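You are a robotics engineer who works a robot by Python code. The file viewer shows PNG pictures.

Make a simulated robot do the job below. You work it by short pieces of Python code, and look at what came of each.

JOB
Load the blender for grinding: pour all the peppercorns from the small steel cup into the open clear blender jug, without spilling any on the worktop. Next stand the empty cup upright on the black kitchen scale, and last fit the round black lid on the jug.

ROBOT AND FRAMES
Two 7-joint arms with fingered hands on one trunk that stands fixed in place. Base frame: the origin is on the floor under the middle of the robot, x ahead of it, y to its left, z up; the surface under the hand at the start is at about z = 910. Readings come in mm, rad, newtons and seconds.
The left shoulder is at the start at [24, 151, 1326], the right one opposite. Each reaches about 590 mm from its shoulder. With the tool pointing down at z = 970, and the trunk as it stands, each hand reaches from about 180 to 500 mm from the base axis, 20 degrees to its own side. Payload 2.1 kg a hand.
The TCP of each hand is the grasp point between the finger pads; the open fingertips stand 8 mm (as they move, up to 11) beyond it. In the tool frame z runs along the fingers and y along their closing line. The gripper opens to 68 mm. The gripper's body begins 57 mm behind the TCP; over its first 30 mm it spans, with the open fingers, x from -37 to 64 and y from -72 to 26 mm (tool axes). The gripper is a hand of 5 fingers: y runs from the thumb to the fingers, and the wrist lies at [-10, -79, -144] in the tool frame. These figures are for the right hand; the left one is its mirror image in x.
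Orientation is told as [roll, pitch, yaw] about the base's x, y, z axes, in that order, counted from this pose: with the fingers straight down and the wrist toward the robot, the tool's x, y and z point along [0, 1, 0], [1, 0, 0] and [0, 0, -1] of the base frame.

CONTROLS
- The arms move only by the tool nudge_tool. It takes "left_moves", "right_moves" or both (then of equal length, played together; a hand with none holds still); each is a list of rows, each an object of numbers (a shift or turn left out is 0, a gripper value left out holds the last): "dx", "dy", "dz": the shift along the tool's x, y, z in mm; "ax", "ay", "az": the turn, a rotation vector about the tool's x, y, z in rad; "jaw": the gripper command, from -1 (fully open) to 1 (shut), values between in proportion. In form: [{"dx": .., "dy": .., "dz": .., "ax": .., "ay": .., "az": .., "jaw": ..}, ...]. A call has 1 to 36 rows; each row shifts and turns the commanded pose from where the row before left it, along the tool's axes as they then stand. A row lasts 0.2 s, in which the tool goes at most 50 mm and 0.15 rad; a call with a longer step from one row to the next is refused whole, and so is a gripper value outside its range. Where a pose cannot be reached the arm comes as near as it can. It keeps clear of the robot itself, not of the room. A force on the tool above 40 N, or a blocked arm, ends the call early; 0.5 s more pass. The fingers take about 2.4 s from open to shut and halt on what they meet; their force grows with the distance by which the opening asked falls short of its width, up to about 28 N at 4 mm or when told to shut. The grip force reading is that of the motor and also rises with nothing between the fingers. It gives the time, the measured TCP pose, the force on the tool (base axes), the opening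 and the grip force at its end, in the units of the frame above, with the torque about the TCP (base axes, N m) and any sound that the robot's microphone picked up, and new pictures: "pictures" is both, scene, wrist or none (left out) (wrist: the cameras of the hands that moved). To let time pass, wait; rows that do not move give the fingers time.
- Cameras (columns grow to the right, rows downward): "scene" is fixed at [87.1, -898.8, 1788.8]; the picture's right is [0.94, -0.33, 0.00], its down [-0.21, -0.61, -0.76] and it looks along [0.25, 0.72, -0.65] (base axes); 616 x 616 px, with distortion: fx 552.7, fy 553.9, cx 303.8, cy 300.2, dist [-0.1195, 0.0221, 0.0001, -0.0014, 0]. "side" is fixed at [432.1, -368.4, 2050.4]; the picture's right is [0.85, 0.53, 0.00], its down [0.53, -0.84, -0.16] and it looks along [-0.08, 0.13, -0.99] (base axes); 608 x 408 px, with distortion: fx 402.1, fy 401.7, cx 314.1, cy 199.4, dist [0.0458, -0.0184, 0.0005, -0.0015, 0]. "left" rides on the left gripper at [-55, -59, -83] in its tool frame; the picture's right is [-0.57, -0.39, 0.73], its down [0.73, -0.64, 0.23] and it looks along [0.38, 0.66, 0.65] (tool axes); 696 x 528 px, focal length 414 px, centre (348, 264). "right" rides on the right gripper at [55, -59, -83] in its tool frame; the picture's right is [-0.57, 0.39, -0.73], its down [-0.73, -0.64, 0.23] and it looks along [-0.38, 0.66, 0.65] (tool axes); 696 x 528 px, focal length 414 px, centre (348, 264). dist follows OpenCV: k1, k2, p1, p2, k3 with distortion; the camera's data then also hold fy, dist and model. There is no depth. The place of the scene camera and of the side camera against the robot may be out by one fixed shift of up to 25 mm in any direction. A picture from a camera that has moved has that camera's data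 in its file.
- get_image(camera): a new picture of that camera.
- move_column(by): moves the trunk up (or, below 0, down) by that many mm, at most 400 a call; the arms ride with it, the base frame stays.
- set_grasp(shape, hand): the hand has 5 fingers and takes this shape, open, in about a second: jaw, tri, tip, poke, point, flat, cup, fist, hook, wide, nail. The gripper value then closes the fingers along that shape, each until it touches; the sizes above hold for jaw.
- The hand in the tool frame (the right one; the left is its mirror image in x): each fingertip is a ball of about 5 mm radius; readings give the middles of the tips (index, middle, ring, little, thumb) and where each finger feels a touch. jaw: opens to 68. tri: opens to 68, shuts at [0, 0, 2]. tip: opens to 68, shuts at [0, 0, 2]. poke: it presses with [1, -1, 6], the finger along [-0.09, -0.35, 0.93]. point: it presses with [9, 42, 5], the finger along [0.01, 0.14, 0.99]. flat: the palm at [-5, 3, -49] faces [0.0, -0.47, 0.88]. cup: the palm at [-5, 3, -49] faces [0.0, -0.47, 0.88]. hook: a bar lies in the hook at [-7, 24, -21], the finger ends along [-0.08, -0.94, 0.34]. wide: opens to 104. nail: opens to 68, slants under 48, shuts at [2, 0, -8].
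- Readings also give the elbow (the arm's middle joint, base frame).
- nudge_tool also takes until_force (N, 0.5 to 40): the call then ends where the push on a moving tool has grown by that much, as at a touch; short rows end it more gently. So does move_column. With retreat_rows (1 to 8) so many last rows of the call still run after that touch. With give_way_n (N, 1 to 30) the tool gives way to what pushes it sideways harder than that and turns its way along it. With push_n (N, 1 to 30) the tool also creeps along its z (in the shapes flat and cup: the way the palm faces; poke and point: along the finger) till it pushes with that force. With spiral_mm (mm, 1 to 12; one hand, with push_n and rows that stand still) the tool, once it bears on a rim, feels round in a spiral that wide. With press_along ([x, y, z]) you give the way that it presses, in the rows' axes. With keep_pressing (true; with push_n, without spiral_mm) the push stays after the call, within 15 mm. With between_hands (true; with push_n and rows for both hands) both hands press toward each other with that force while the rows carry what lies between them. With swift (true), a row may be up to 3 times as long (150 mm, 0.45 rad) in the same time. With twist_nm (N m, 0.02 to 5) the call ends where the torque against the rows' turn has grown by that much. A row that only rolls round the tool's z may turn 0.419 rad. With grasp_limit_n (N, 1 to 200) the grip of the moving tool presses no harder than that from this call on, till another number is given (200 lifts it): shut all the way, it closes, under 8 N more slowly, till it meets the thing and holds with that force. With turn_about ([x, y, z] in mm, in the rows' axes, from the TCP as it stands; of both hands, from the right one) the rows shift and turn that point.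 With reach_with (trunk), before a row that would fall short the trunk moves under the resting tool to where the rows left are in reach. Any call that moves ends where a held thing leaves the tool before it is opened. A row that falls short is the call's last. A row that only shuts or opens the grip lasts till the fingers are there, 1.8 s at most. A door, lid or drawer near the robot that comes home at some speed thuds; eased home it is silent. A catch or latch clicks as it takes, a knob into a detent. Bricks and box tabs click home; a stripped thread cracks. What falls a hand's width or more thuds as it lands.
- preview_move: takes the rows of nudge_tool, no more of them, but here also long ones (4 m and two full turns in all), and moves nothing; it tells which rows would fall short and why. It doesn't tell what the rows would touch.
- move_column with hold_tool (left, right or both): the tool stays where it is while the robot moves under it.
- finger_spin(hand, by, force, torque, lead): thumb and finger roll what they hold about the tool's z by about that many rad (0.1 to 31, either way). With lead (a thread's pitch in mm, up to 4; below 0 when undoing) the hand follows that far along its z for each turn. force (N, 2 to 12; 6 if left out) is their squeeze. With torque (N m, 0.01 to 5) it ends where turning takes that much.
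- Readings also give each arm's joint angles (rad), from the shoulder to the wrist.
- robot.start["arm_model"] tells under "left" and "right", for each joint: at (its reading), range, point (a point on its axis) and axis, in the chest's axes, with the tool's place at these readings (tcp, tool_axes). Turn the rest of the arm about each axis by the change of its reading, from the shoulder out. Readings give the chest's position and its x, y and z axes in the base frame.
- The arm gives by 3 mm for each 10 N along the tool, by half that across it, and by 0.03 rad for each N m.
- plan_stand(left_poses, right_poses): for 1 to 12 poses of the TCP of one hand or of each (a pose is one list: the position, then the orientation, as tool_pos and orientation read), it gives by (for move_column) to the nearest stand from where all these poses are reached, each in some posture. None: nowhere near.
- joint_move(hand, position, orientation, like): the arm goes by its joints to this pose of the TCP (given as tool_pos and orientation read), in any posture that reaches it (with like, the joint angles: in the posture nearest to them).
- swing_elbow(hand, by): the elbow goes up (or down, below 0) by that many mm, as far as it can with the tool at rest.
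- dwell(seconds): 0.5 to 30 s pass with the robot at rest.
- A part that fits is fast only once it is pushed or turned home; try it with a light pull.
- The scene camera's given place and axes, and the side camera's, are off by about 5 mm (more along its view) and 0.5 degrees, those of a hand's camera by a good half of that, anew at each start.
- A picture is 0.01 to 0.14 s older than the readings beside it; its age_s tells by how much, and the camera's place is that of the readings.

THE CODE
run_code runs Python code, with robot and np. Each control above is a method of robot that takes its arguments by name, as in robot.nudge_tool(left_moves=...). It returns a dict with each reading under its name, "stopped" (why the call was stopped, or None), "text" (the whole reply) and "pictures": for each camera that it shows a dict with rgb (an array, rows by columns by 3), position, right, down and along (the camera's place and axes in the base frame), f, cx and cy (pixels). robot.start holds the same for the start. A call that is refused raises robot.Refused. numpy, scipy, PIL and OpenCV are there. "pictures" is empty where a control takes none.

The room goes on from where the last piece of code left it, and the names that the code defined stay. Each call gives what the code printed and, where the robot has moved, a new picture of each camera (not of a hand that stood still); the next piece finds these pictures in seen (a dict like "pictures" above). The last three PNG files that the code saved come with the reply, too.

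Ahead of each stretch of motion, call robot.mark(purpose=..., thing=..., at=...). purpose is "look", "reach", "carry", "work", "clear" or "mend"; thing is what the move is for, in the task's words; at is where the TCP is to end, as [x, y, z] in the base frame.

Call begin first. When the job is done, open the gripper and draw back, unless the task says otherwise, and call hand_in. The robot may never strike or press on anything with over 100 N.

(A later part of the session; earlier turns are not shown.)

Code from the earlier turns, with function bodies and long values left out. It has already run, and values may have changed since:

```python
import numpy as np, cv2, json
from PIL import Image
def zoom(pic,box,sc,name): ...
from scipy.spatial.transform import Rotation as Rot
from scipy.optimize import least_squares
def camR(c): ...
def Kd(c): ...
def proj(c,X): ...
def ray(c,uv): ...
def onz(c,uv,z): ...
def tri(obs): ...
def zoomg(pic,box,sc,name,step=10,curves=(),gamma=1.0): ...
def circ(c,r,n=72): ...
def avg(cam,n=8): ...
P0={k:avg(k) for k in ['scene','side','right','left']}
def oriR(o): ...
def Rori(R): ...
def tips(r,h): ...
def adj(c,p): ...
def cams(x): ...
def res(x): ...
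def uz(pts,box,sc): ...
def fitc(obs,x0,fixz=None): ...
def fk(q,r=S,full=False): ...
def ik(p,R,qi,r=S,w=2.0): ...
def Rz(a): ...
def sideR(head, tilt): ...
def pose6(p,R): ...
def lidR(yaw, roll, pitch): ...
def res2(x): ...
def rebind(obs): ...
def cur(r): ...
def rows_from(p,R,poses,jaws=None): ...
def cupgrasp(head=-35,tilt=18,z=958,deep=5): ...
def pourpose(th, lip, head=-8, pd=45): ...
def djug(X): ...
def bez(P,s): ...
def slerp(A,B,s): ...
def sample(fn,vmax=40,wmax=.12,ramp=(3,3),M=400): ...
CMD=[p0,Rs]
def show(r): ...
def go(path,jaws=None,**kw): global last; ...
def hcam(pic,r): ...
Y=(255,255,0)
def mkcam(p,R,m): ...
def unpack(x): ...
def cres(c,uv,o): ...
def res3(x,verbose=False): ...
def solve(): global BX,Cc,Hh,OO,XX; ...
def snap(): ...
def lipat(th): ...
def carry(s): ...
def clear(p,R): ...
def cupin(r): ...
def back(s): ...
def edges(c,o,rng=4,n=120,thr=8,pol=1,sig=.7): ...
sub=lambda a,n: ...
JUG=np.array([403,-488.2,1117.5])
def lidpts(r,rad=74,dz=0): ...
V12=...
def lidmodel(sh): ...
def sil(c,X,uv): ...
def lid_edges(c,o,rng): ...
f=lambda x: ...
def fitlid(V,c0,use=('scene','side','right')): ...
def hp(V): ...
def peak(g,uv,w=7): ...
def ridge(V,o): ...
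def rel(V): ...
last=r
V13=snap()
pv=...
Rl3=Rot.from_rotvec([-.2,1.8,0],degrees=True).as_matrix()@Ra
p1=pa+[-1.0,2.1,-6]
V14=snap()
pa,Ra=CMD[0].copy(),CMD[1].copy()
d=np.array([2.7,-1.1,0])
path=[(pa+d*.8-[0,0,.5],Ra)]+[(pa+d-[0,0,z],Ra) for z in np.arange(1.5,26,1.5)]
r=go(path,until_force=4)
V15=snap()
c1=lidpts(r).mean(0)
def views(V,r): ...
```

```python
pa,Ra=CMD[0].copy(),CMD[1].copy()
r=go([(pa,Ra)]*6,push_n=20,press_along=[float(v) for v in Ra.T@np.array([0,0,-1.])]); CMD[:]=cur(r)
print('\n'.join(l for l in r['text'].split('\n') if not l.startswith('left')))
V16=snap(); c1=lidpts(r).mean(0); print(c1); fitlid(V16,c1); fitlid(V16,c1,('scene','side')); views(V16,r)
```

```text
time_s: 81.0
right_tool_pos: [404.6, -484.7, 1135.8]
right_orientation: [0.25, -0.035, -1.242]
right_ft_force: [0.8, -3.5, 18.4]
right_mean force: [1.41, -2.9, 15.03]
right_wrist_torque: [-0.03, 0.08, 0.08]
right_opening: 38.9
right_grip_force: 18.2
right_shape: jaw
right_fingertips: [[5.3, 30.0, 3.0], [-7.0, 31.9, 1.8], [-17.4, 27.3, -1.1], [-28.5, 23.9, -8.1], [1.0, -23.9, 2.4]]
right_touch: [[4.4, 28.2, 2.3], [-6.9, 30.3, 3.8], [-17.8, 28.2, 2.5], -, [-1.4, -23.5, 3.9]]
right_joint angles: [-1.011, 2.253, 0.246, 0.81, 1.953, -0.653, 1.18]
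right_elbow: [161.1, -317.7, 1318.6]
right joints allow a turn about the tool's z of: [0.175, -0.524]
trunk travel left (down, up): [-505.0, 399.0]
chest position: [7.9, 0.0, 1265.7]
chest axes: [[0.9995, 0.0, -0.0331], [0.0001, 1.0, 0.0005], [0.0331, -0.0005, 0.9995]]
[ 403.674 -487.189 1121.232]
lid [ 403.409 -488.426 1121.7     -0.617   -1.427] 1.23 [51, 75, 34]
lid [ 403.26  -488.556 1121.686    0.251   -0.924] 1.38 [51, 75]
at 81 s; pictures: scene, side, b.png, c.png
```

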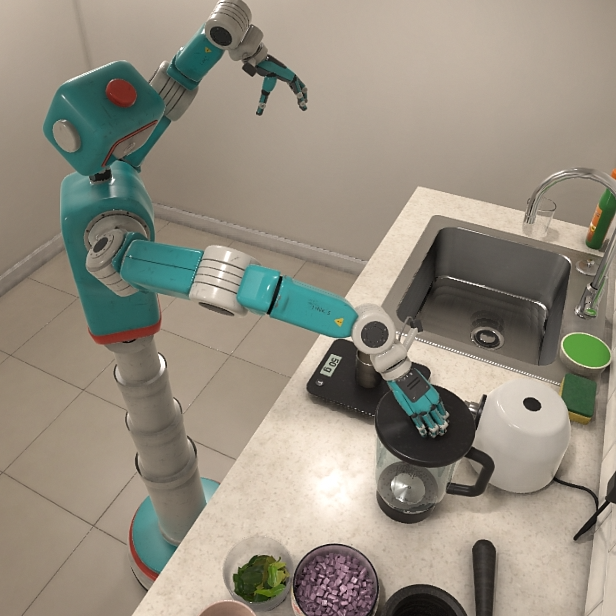

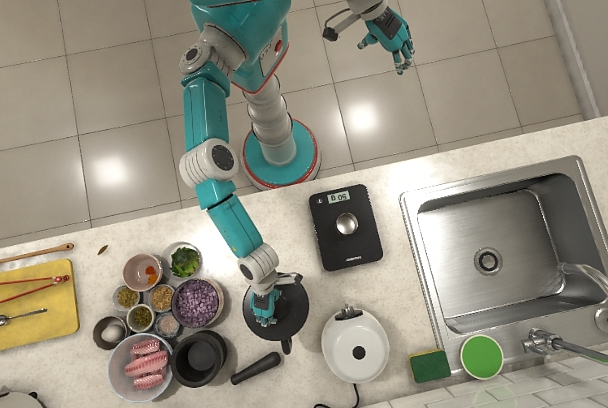

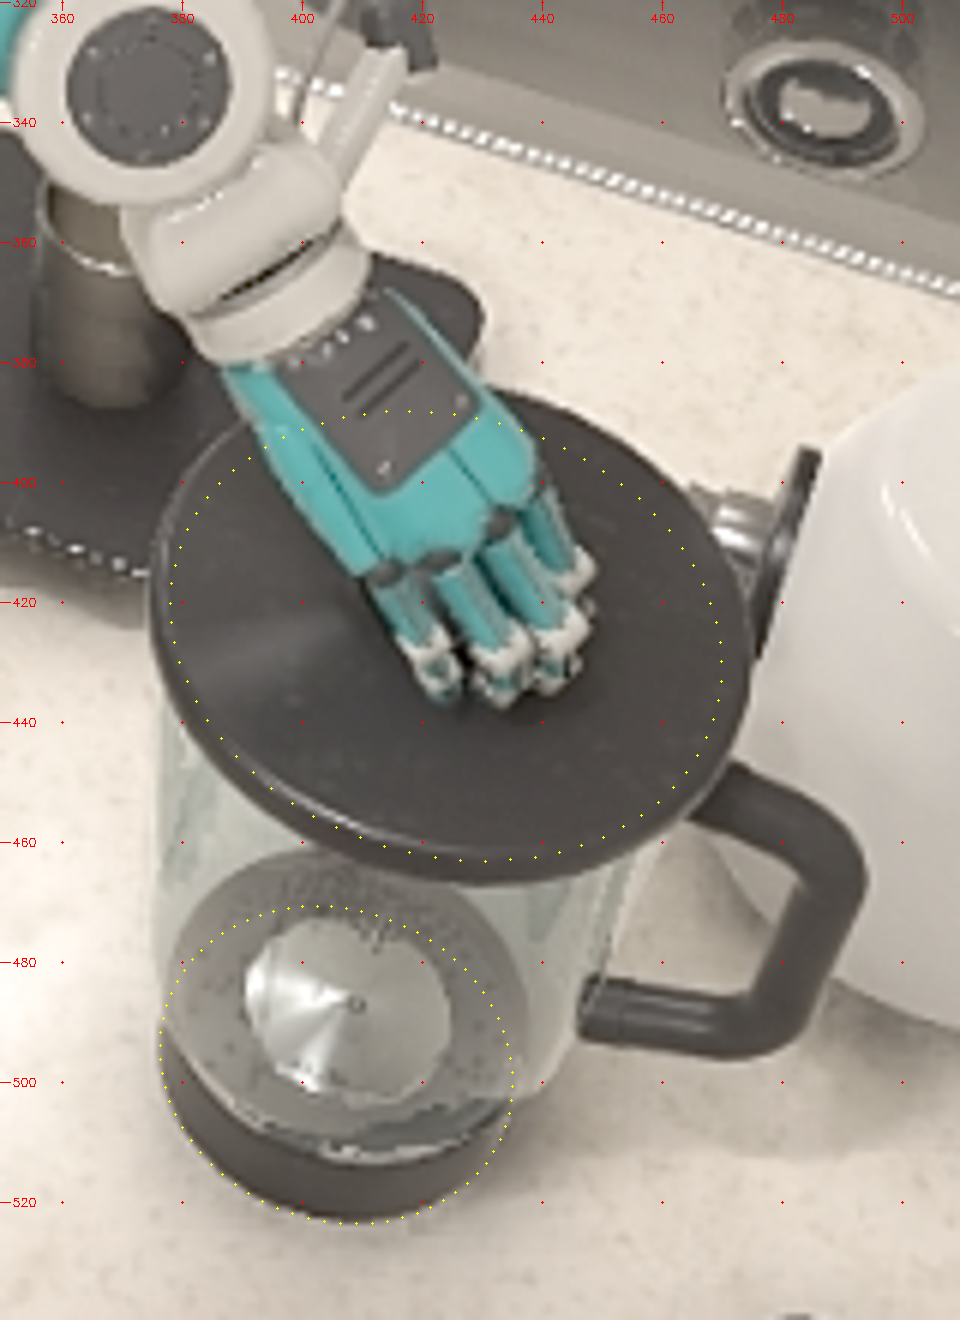

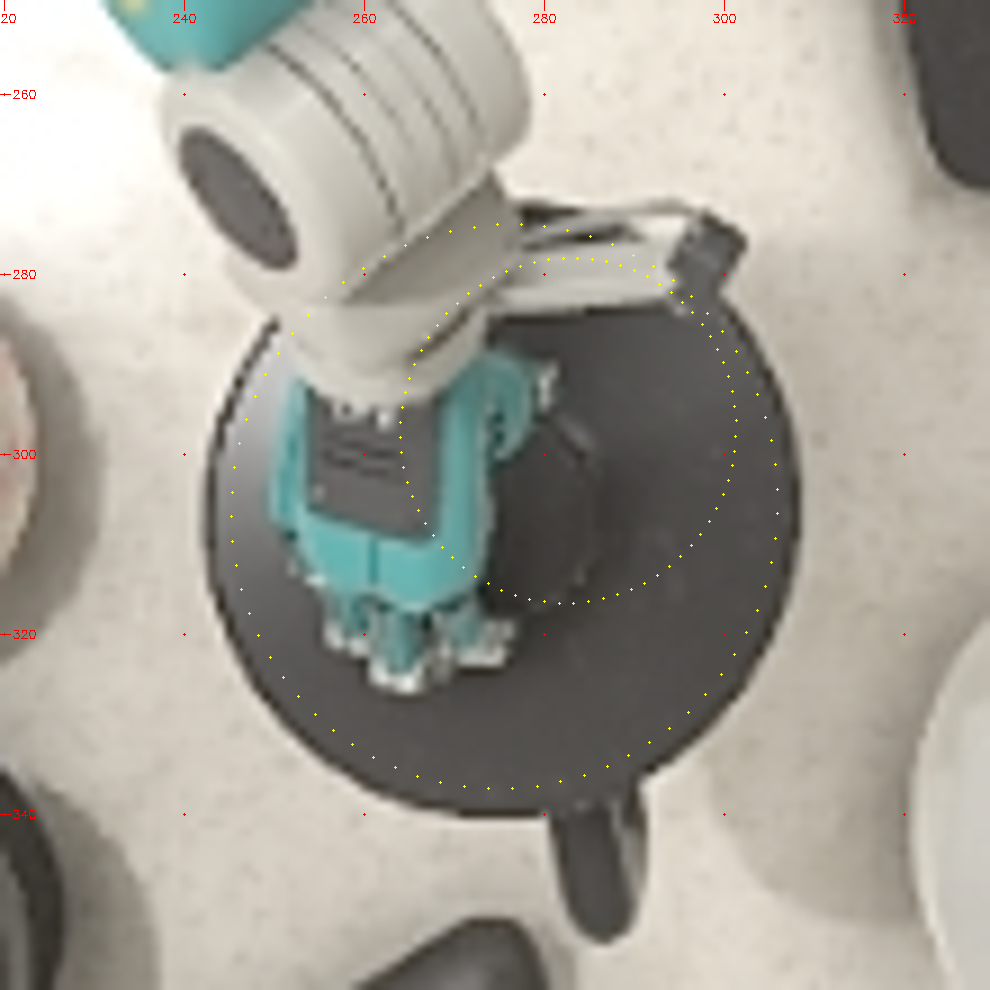

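```python
pv=robot.preview_move(right_moves=[{'dx':0}]); ft=np.array(pv['right fingertips at the last pose, as now bent (base frame)']); print((ft-tips(last,'right')).mean(0))
c=V16['scene']; zoomg(c,(365,425,485,490),11,'a.png',10,gamma=.5)
c=V12['scene']; zoomg(c,(365,425,485,490),11,'b.png',10,gamma=.5)
```

```text
[ 0.461 -0.415 -8.307]
at 81 s; pictures: scene, side, a.png, b.png
```

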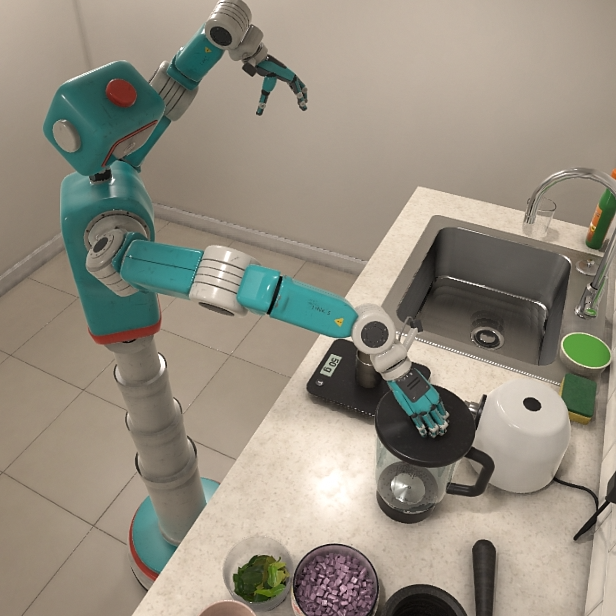

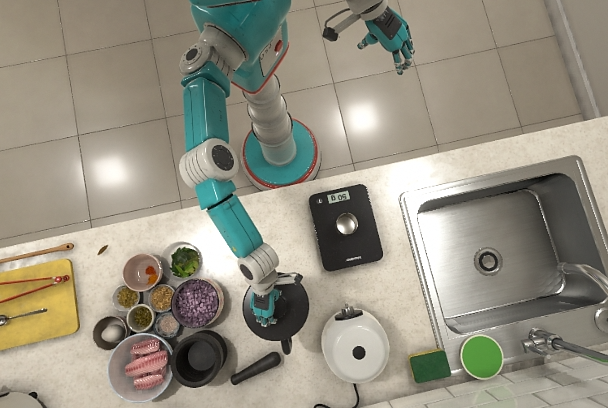

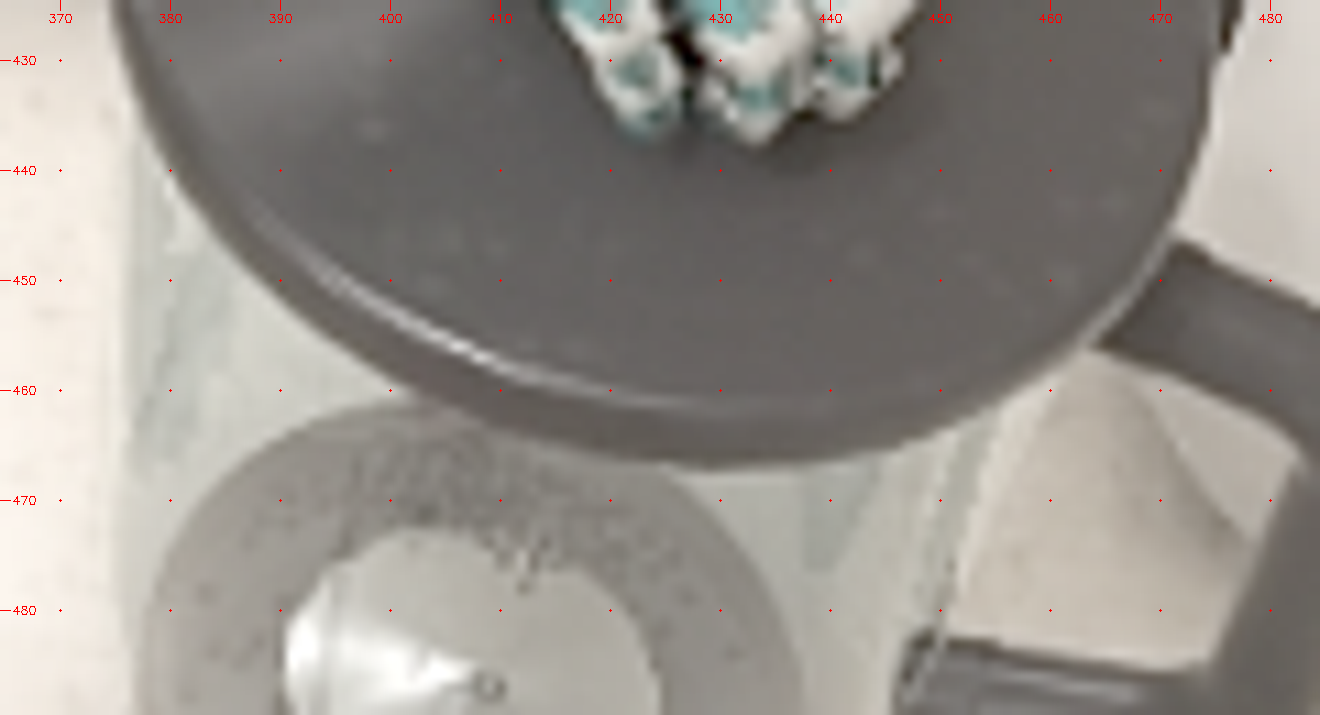

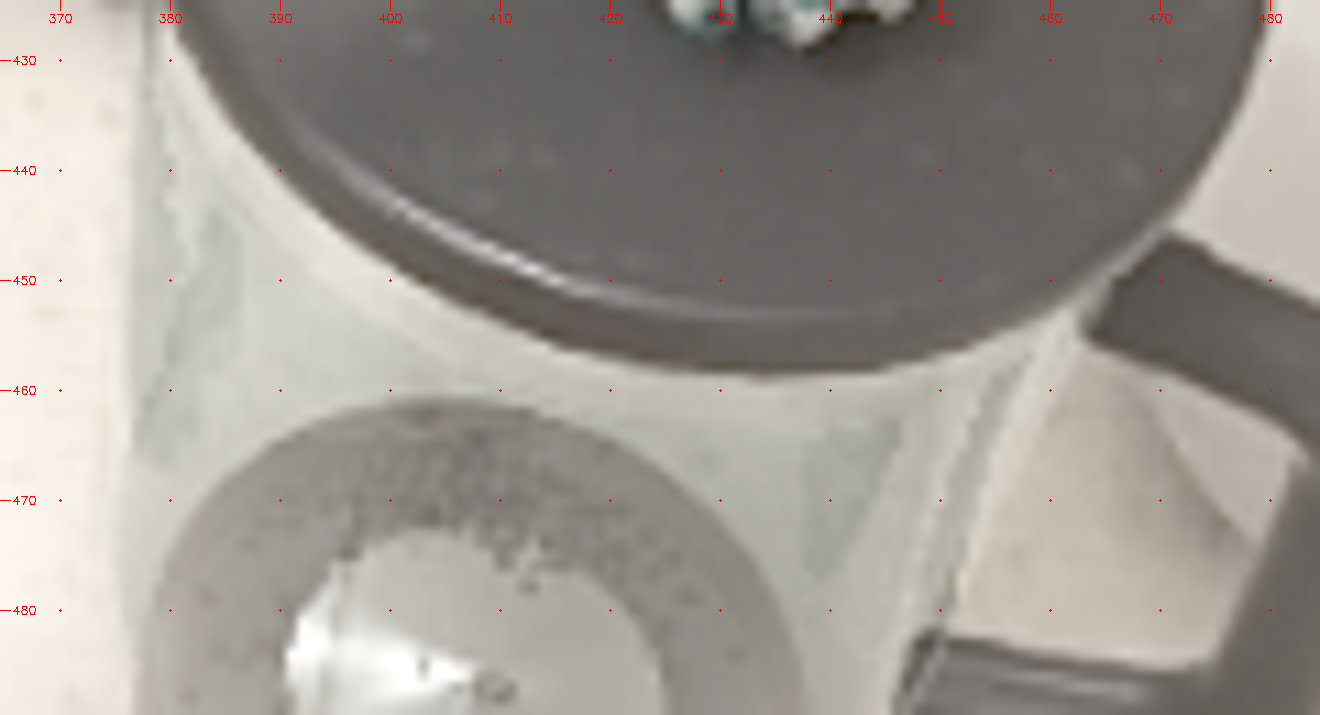

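```python
pa,Ra=CMD[0].copy(),CMD[1].copy()
r=go([(pa+[0,0,z],Ra) for z in (3,6,8.5,10.5,12,13,13,13,13)])
print('\n'.join(l for l in r['text'].split('\n') if not l.startswith('left')))
V17=snap(); c1=lidpts(r).mean(0); print(c1); fitlid(V17,c1); fitlid(V17,c1,('scene','side')); views(V17,r)
```

```text
time_s: 82.9
right_tool_pos: [405.2, -486.0, 1139.9]
right_orientation: [0.245, -0.028, -1.247]
right_ft_force: [-0.1, -0.8, -0.9]
right_mean force: [-0.16, -0.31, -1.08]
right_wrist_torque: [0.01, -0.02, -0.01]
right_opening: 38.1
right_grip_force: 17.9
right_shape: jaw
right_fingertips: [[5.2, 29.4, 2.3], [-7.0, 31.9, 1.8], [-18.3, 26.2, 0.3], [-28.5, 23.9, -8.1], [0.4, -25.3, 2.5]]
right_touch: [[4.0, 27.9, 1.7], [-7.2, 27.9, 2.2], [-17.2, 26.2, -0.4], -, [0.8, -22.2, 2.3]]
right_joint angles: [-0.969, 2.25, 0.232, 0.834, 1.937, -0.674, 1.187]
right_elbow: [160.5, -318.1, 1319.9]
right joints allow a turn about the tool's z of: [0.175, -0.698]
trunk travel left (down, up): [-505.0, 399.0]
chest position: [12.6, -3.1, 1266.2]
chest axes: [[0.9994, 0.0001, -0.0355], [0.0, 1.0, 0.0026], [0.0355, -0.0026, 0.9994]]
[ 404.16  -488.41  1125.326]
lid [ 403.579 -489.497 1126.091    0.151   -0.317] 1.08 [50, 71, 32]
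lid [ 403.714 -489.506 1126.048    0.158   -0.681] 1.1 [50, 71]
at 83 s; pictures: scene, right, side, b.png, c.png
```

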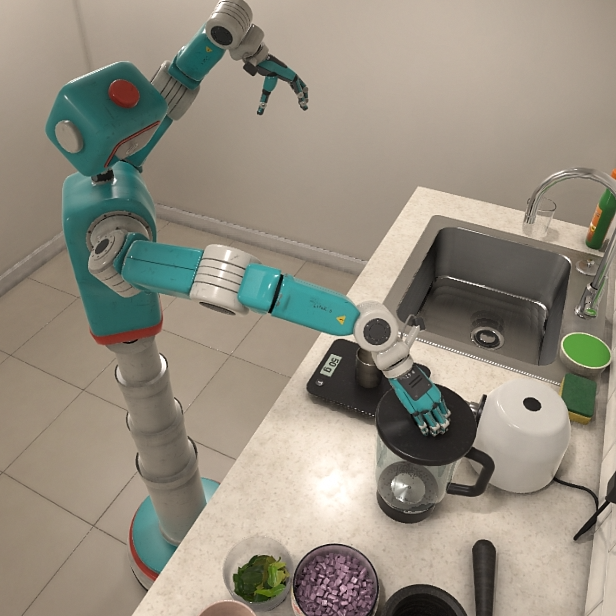

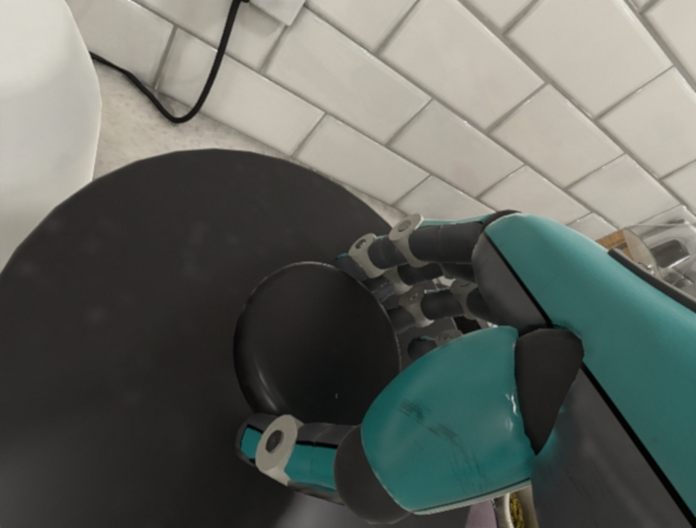

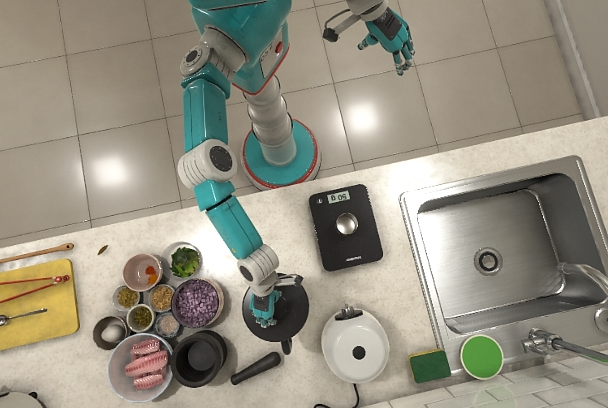

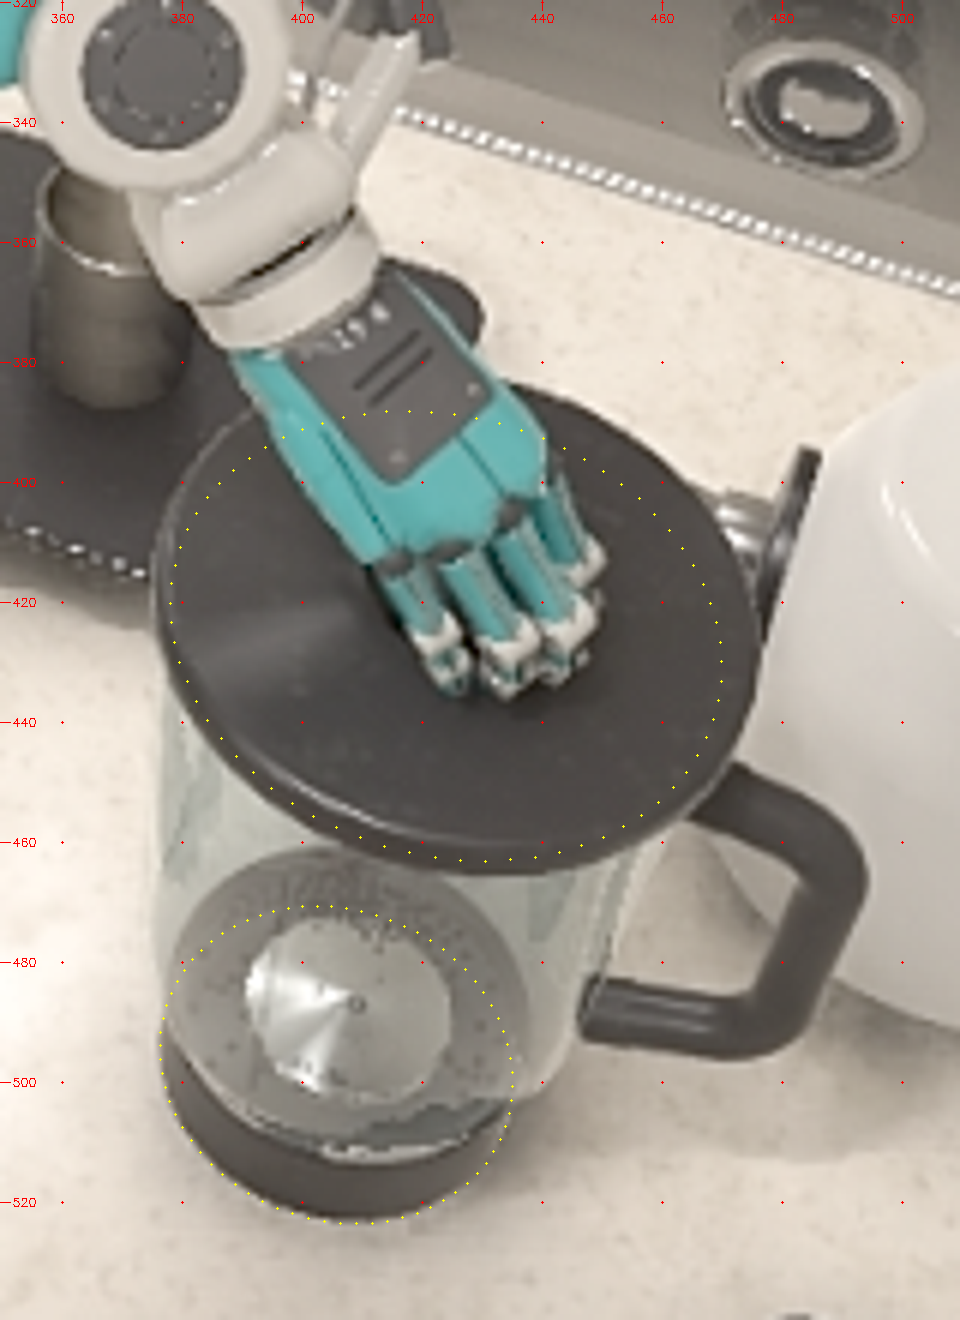

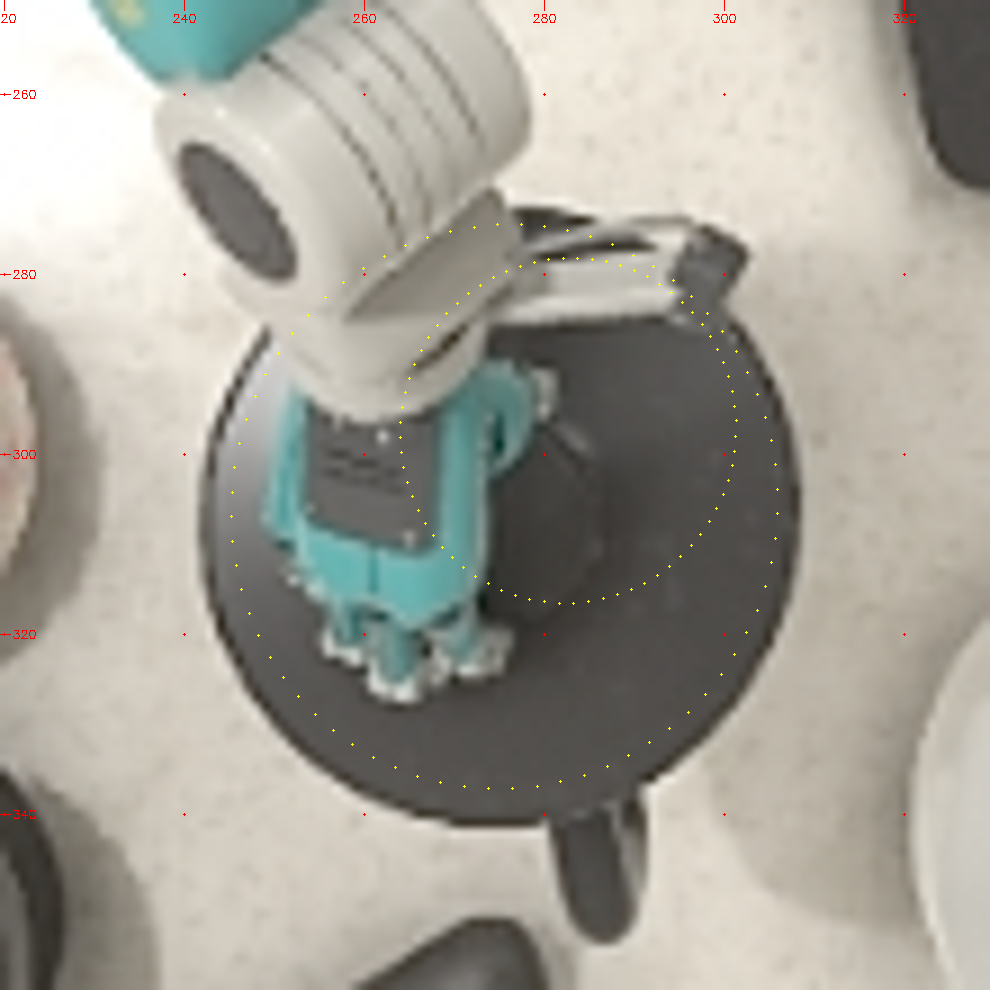

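```python
pa,Ra=CMD[0].copy(),CMD[1].copy()
d=np.array([-.7,1.0,0])
r=go([(pa+[0,0,5],Ra),(pa+d*.5+[0,0,11],Ra),(pa+d+[0,0,15],Ra)]); print(r['stopped'],r['right_tool_pos'],r['right_ft_force'])
V18=snap(); c1=lidpts(r).mean(0); x=fitlid(V18,c1)
ej=edges(V18['scene'],OO['jbot'],3,thr=20); ej0=edges(dict(Cc['scene'],rgb=P0['scene']['rgb']),OO['jbot'],3,thr=20)
jc=[least_squares(lambda x:cres(Cc['scene'],e[e[:,1]>500],np.r_[x,OO['jbot'][2:]]),JUG[:2]).x for e in (ej0,ej)]; print('jug shift',jc[1]-jc[0])
err=np.array([403.1,-488.6])+jc[1]-jc[0]-x[:2]; print('err',err)
pa=CMD[0].copy(); d=np.r_[err*.7,0] if np.linalg.norm(err)>1 else np.zeros(3)
r=go([(pa+d-[0,0,z],Ra) for z in (.5,2,4,6,9,12,15,17,18.5,20,21.5,23,24.5)],until_force=4); print(r['stopped'],r['right_tool_pos'],r['right_ft_force'],r['right_wrist_torque'])
if r['right_tool_pos'][2]<1138.5:
    pa,Ra=CMD[0].copy(),CMD[1].copy()
    r=go([(pa,Ra)]*9,push_n=30,press_along=[float(v) for v in Ra.T@np.array([0,0,-1.])]); CMD[:]=cur(r)
    print('\n'.join(l for l in r['text'].split('\n') if not l.startswith('left')))
V19=snap(); c1=lidpts(r).mean(0); print(c1); fitlid(V19,c1); fitlid(V19,c1,('scene','side')); views(V19,r)
```

```text
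None [404.5, -484.7, 1155.5] [-0.7, 0.4, -0.9]
lid [ 403.39  -488.882 1140.923    0.322   -0.308] 1.32 [63, 74, 36]
jug shift [0.039 0.492]
err [-0.251  0.774]
stopped in row 13 (right hand): the force on the tool changed by as much as was asked; the commanded pose now lies on the row's line, as far along as the tool got [403.9, -484.3, 1135.7] [-0.1, 0.3, 0.3] [0.01, -0.01, 0.03]
time_s: 88.9
right_tool_pos: [401.9, -481.5, 1135.8]
right_orientation: [0.252, -0.035, -1.242]
right_ft_force: [0.7, -5.7, 31.3]
right_mean force: [0.16, -4.23, 24.21]
right_wrist_torque: [0.08, 0.2, 0.12]
right_opening: 37.7
right_grip_force: 18.5
right_shape: jaw
right_fingertips: [[3.8, 31.6, 2.3], [-6.8, 33.0, 1.8], [-16.4, 28.6, -1.0], [-28.5, 23.9, -8.1], [1.2, -21.6, 1.7]]
right_touch: [[4.0, 29.8, 2.0], [-8.1, 32.0, 3.4], [-18.2, 28.7, 1.5], -, [-1.6, -23.7, 4.1]]
right_joint angles: [-1.005, 2.248, 0.25, 0.827, 1.929, -0.648, 1.201]
right_elbow: [161.6, -317.3, 1317.3]
right joints allow a turn about the tool's z of: [0.175, -0.524]
trunk travel left (down, up): [-505.0, 399.0]
chest position: [6.2, 0.7, 1265.8]
chest axes: [[0.9995, 0.0, -0.0315], [0.0, 1.0, -0.0005], [0.0315, 0.0005, 0.9995]]
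[ 401.002 -483.979 1121.229]
lid [ 402.216 -487.389 1121.546    0.451   -0.801] 0.67 [45, 73, 20]
lid [ 402.107 -487.488 1121.645    0.301   -0.82 ] 0.68 [45, 73]
at 89 s; pictures: scene, right, side, b.png, c.png
```

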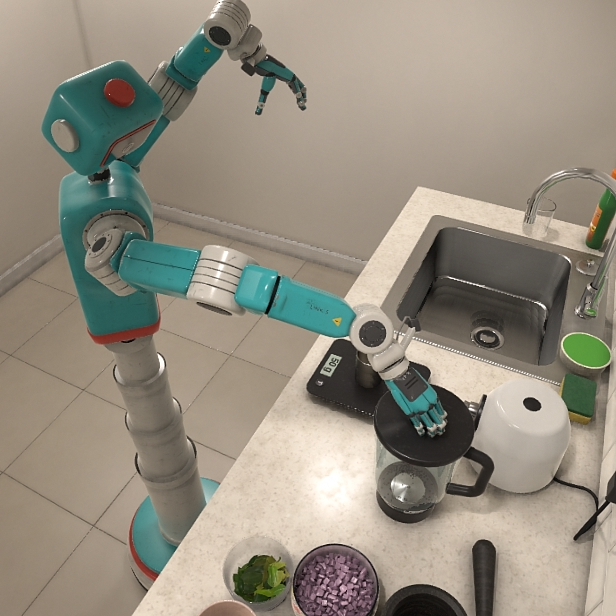

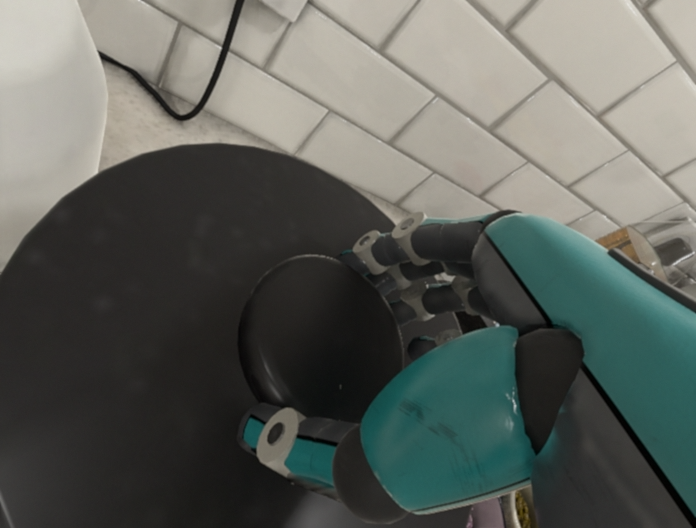

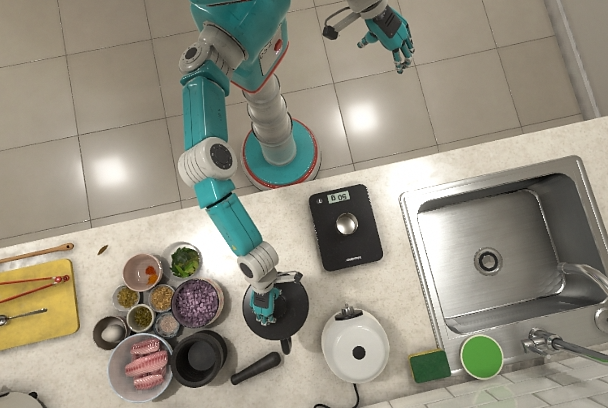

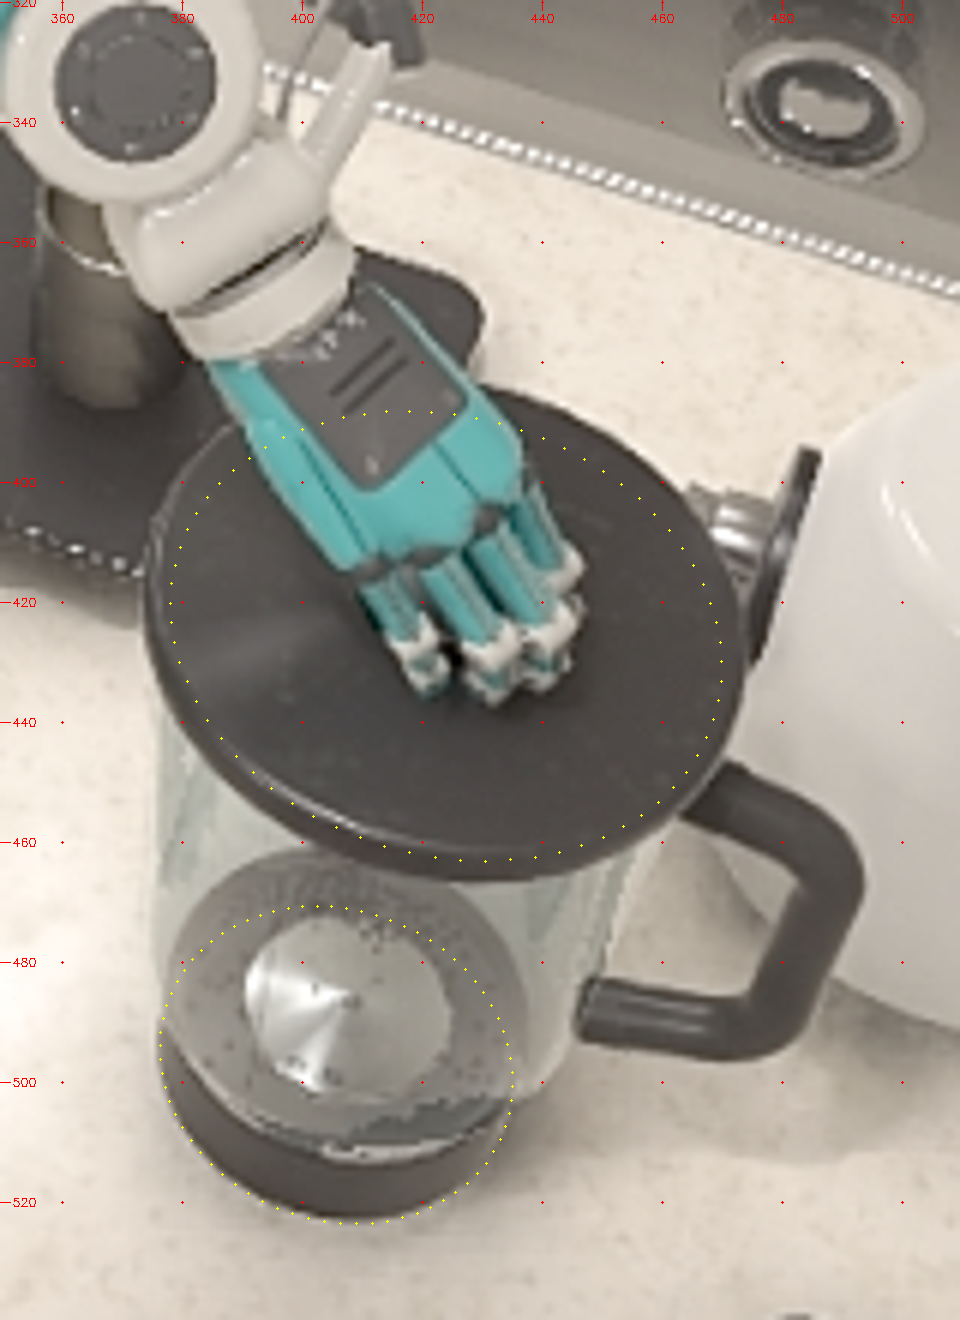

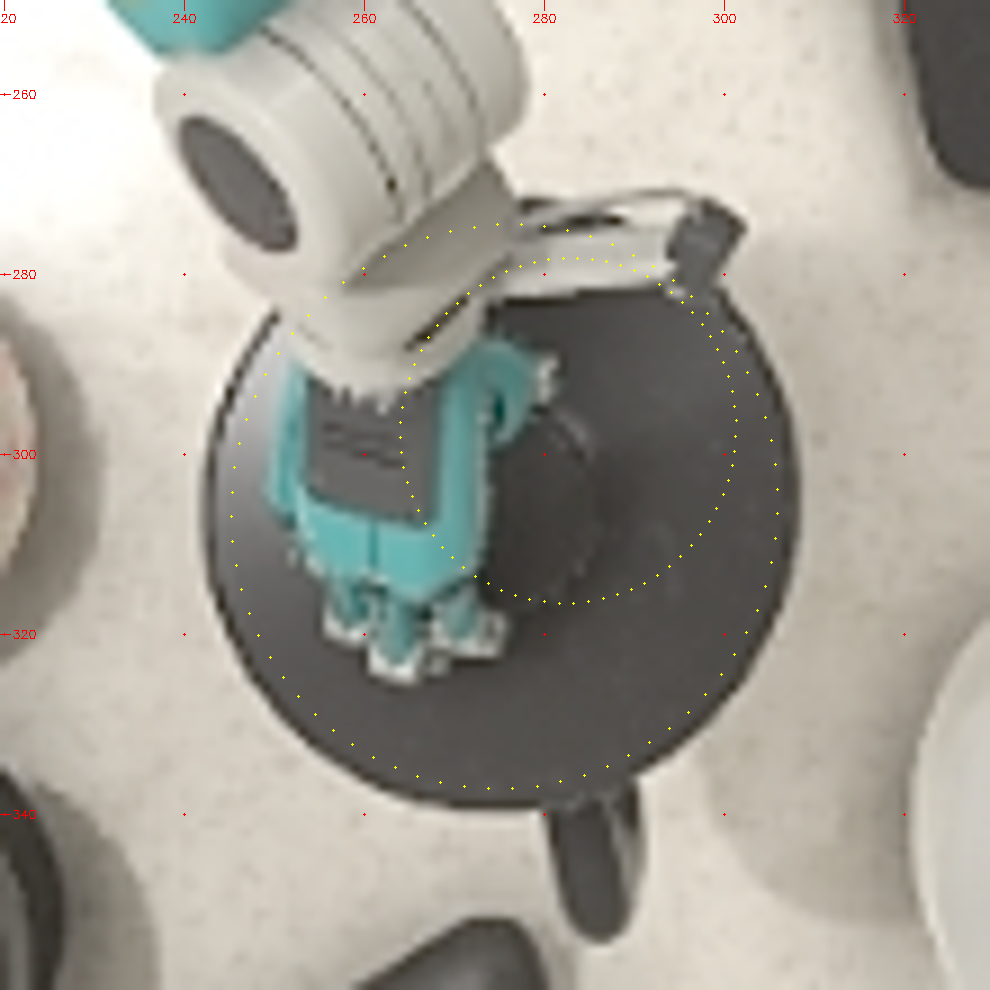

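```python
pv=robot.preview_move(right_moves=[{'dx':0}]); off=(np.array(pv['right fingertips at the last pose, as now bent (base frame)'])-tips(last,'right')).mean(0); print(off)
CMD[0]=CMD[0]+off
pa,Ra=CMD[0].copy(),CMD[1].copy(); up=1136.0-pa[2]; print(up)
pend=np.array([325.,-410,1250])
robot.mark(purpose='clear',thing='round black lid on the jug',at=[float(v) for v in pend])
r=go([(pa+[0,0,up*s],Ra) for s in (.3,.6,.85,1)]); print(r['stopped'],r['right_tool_pos'],r['right_ft_force'])
assert not r['stopped'] and np.linalg.norm(r['right_ft_force'])<7
pa=CMD[0].copy()
r=go([(pa+[0,0,z],Ra) for z in (.3,.6,1,1.3)],[-1]*4); show(r)
assert r['right_grip_force']<2 and r['right_fingertips'][4][1]<-31
pa=CMD[0].copy()
path=sample(lambda s:(bez([pa,pa+[0,0,65],pend],s),Ra),26,.1,(3,2))
pv=robot.preview_move(right_moves=rows_from(*CMD,path))['text']; print(pv)
assert pv.startswith('every')
r=go(path); show(r)
V20=snap(); fitlid(V20,np.array([403,-488,1121.7]),('scene','side'))
zoomg(V20['scene'],(220,320,530,600),4,'a.png',0,gamma=.8)
c=V20['side']; zoomg(c,(200,170,410,400),5,'b.png',0,[(proj(c,circ(JUG,67.5)),Y)],gamma=.8)
d=np.abs(V20['scene']['rgb'].astype(int)-P0['scene']['rgb']).max(2); d2=np.abs(V20['side']['rgb'].astype(int)-P0['side']['rgb']).max(2)
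im=np.zeros((616,616+608),np.uint8); im[:,:616]=np.clip(d*3,0,255); im[:408,616:]=np.clip(d2*3,0,255); Image.fromarray(im).save('c.png')
```

```text
[  2.433  -2.604 -13.58 ]
13.779705070885711
None [403.7, -484.1, 1135.9] [0.1, 0.9, -0.9]
stopped : None
time_s : 92.1
right_tool_pos : [403.3, -483.9, 1136.2]
right_orientation : [0.247, -0.029, -1.247]
right_ft_force : [-0.7, 0.3, 0.8]
right_wrist_torque : [0.01, 0.0, 0.01]
right_opening : 63.3
right_grip_force : 0.0
right_shape : jaw
right_fingertips : [[3.9, 37.8, 1.8], [-7.7, 38.7, 2.3], [-17.7, 39.9, 0.2], [-27.4, 38.0, -12.7], [0.0, -39.0, 2.1]]
right_joint angles : [-0.965, 2.244, 0.23, 0.859, 1.908, -0.661, 1.22]
right_elbow : [158.4, -319.6, 1320.3]
right joints allow a turn about the tool's z of : [0.175, -0.698]
chest position : [10.9, -3.5, 1265.8]
every row is in reach
right fingertips at the last pose, as now bent (base frame): [[343.0, -444.0, 1251.0], [333.0, -449.0, 1248.0], [323.0, -452.0, 1248.0], [310.0, -455.0, 1258.0], [315.0, -373.0, 1249.0]]
stopped : None
time_s : 95.0
right_tool_pos : [327.3, -410.7, 1251.6]
right_orientation : [0.245, -0.029, -1.247]
right_ft_force : [0.3, -0.9, 1.0]
right_wrist_torque : [0.01, 0.01, -0.01]
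right_opening : 63.3
right_grip_force : 0.0
right_shape : jaw
right_fingertips : [[3.9, 37.8, 1.8], [-7.7, 38.7, 2.3], [-17.7, 39.9, 0.2], [-27.4, 38.0, -12.7], [0.0, -39.0, 2.1]]
right_joint angles : [0.016, 2.32, -0.168, 1.658, 1.658, -0.988, 1.539]
right_elbow : [53.5, -315.1, 1409.3]
right joints allow a turn about the tool's z of : [1.396, -2.094]
chest position : [11.2, -3.2, 1265.9]
lid [ 403.435 -487.906 1121.739    0.282   -0.893] 0.94 [53, 91]
at 95 s; pictures: scene, right, side, a.png, b.png, c.png
```

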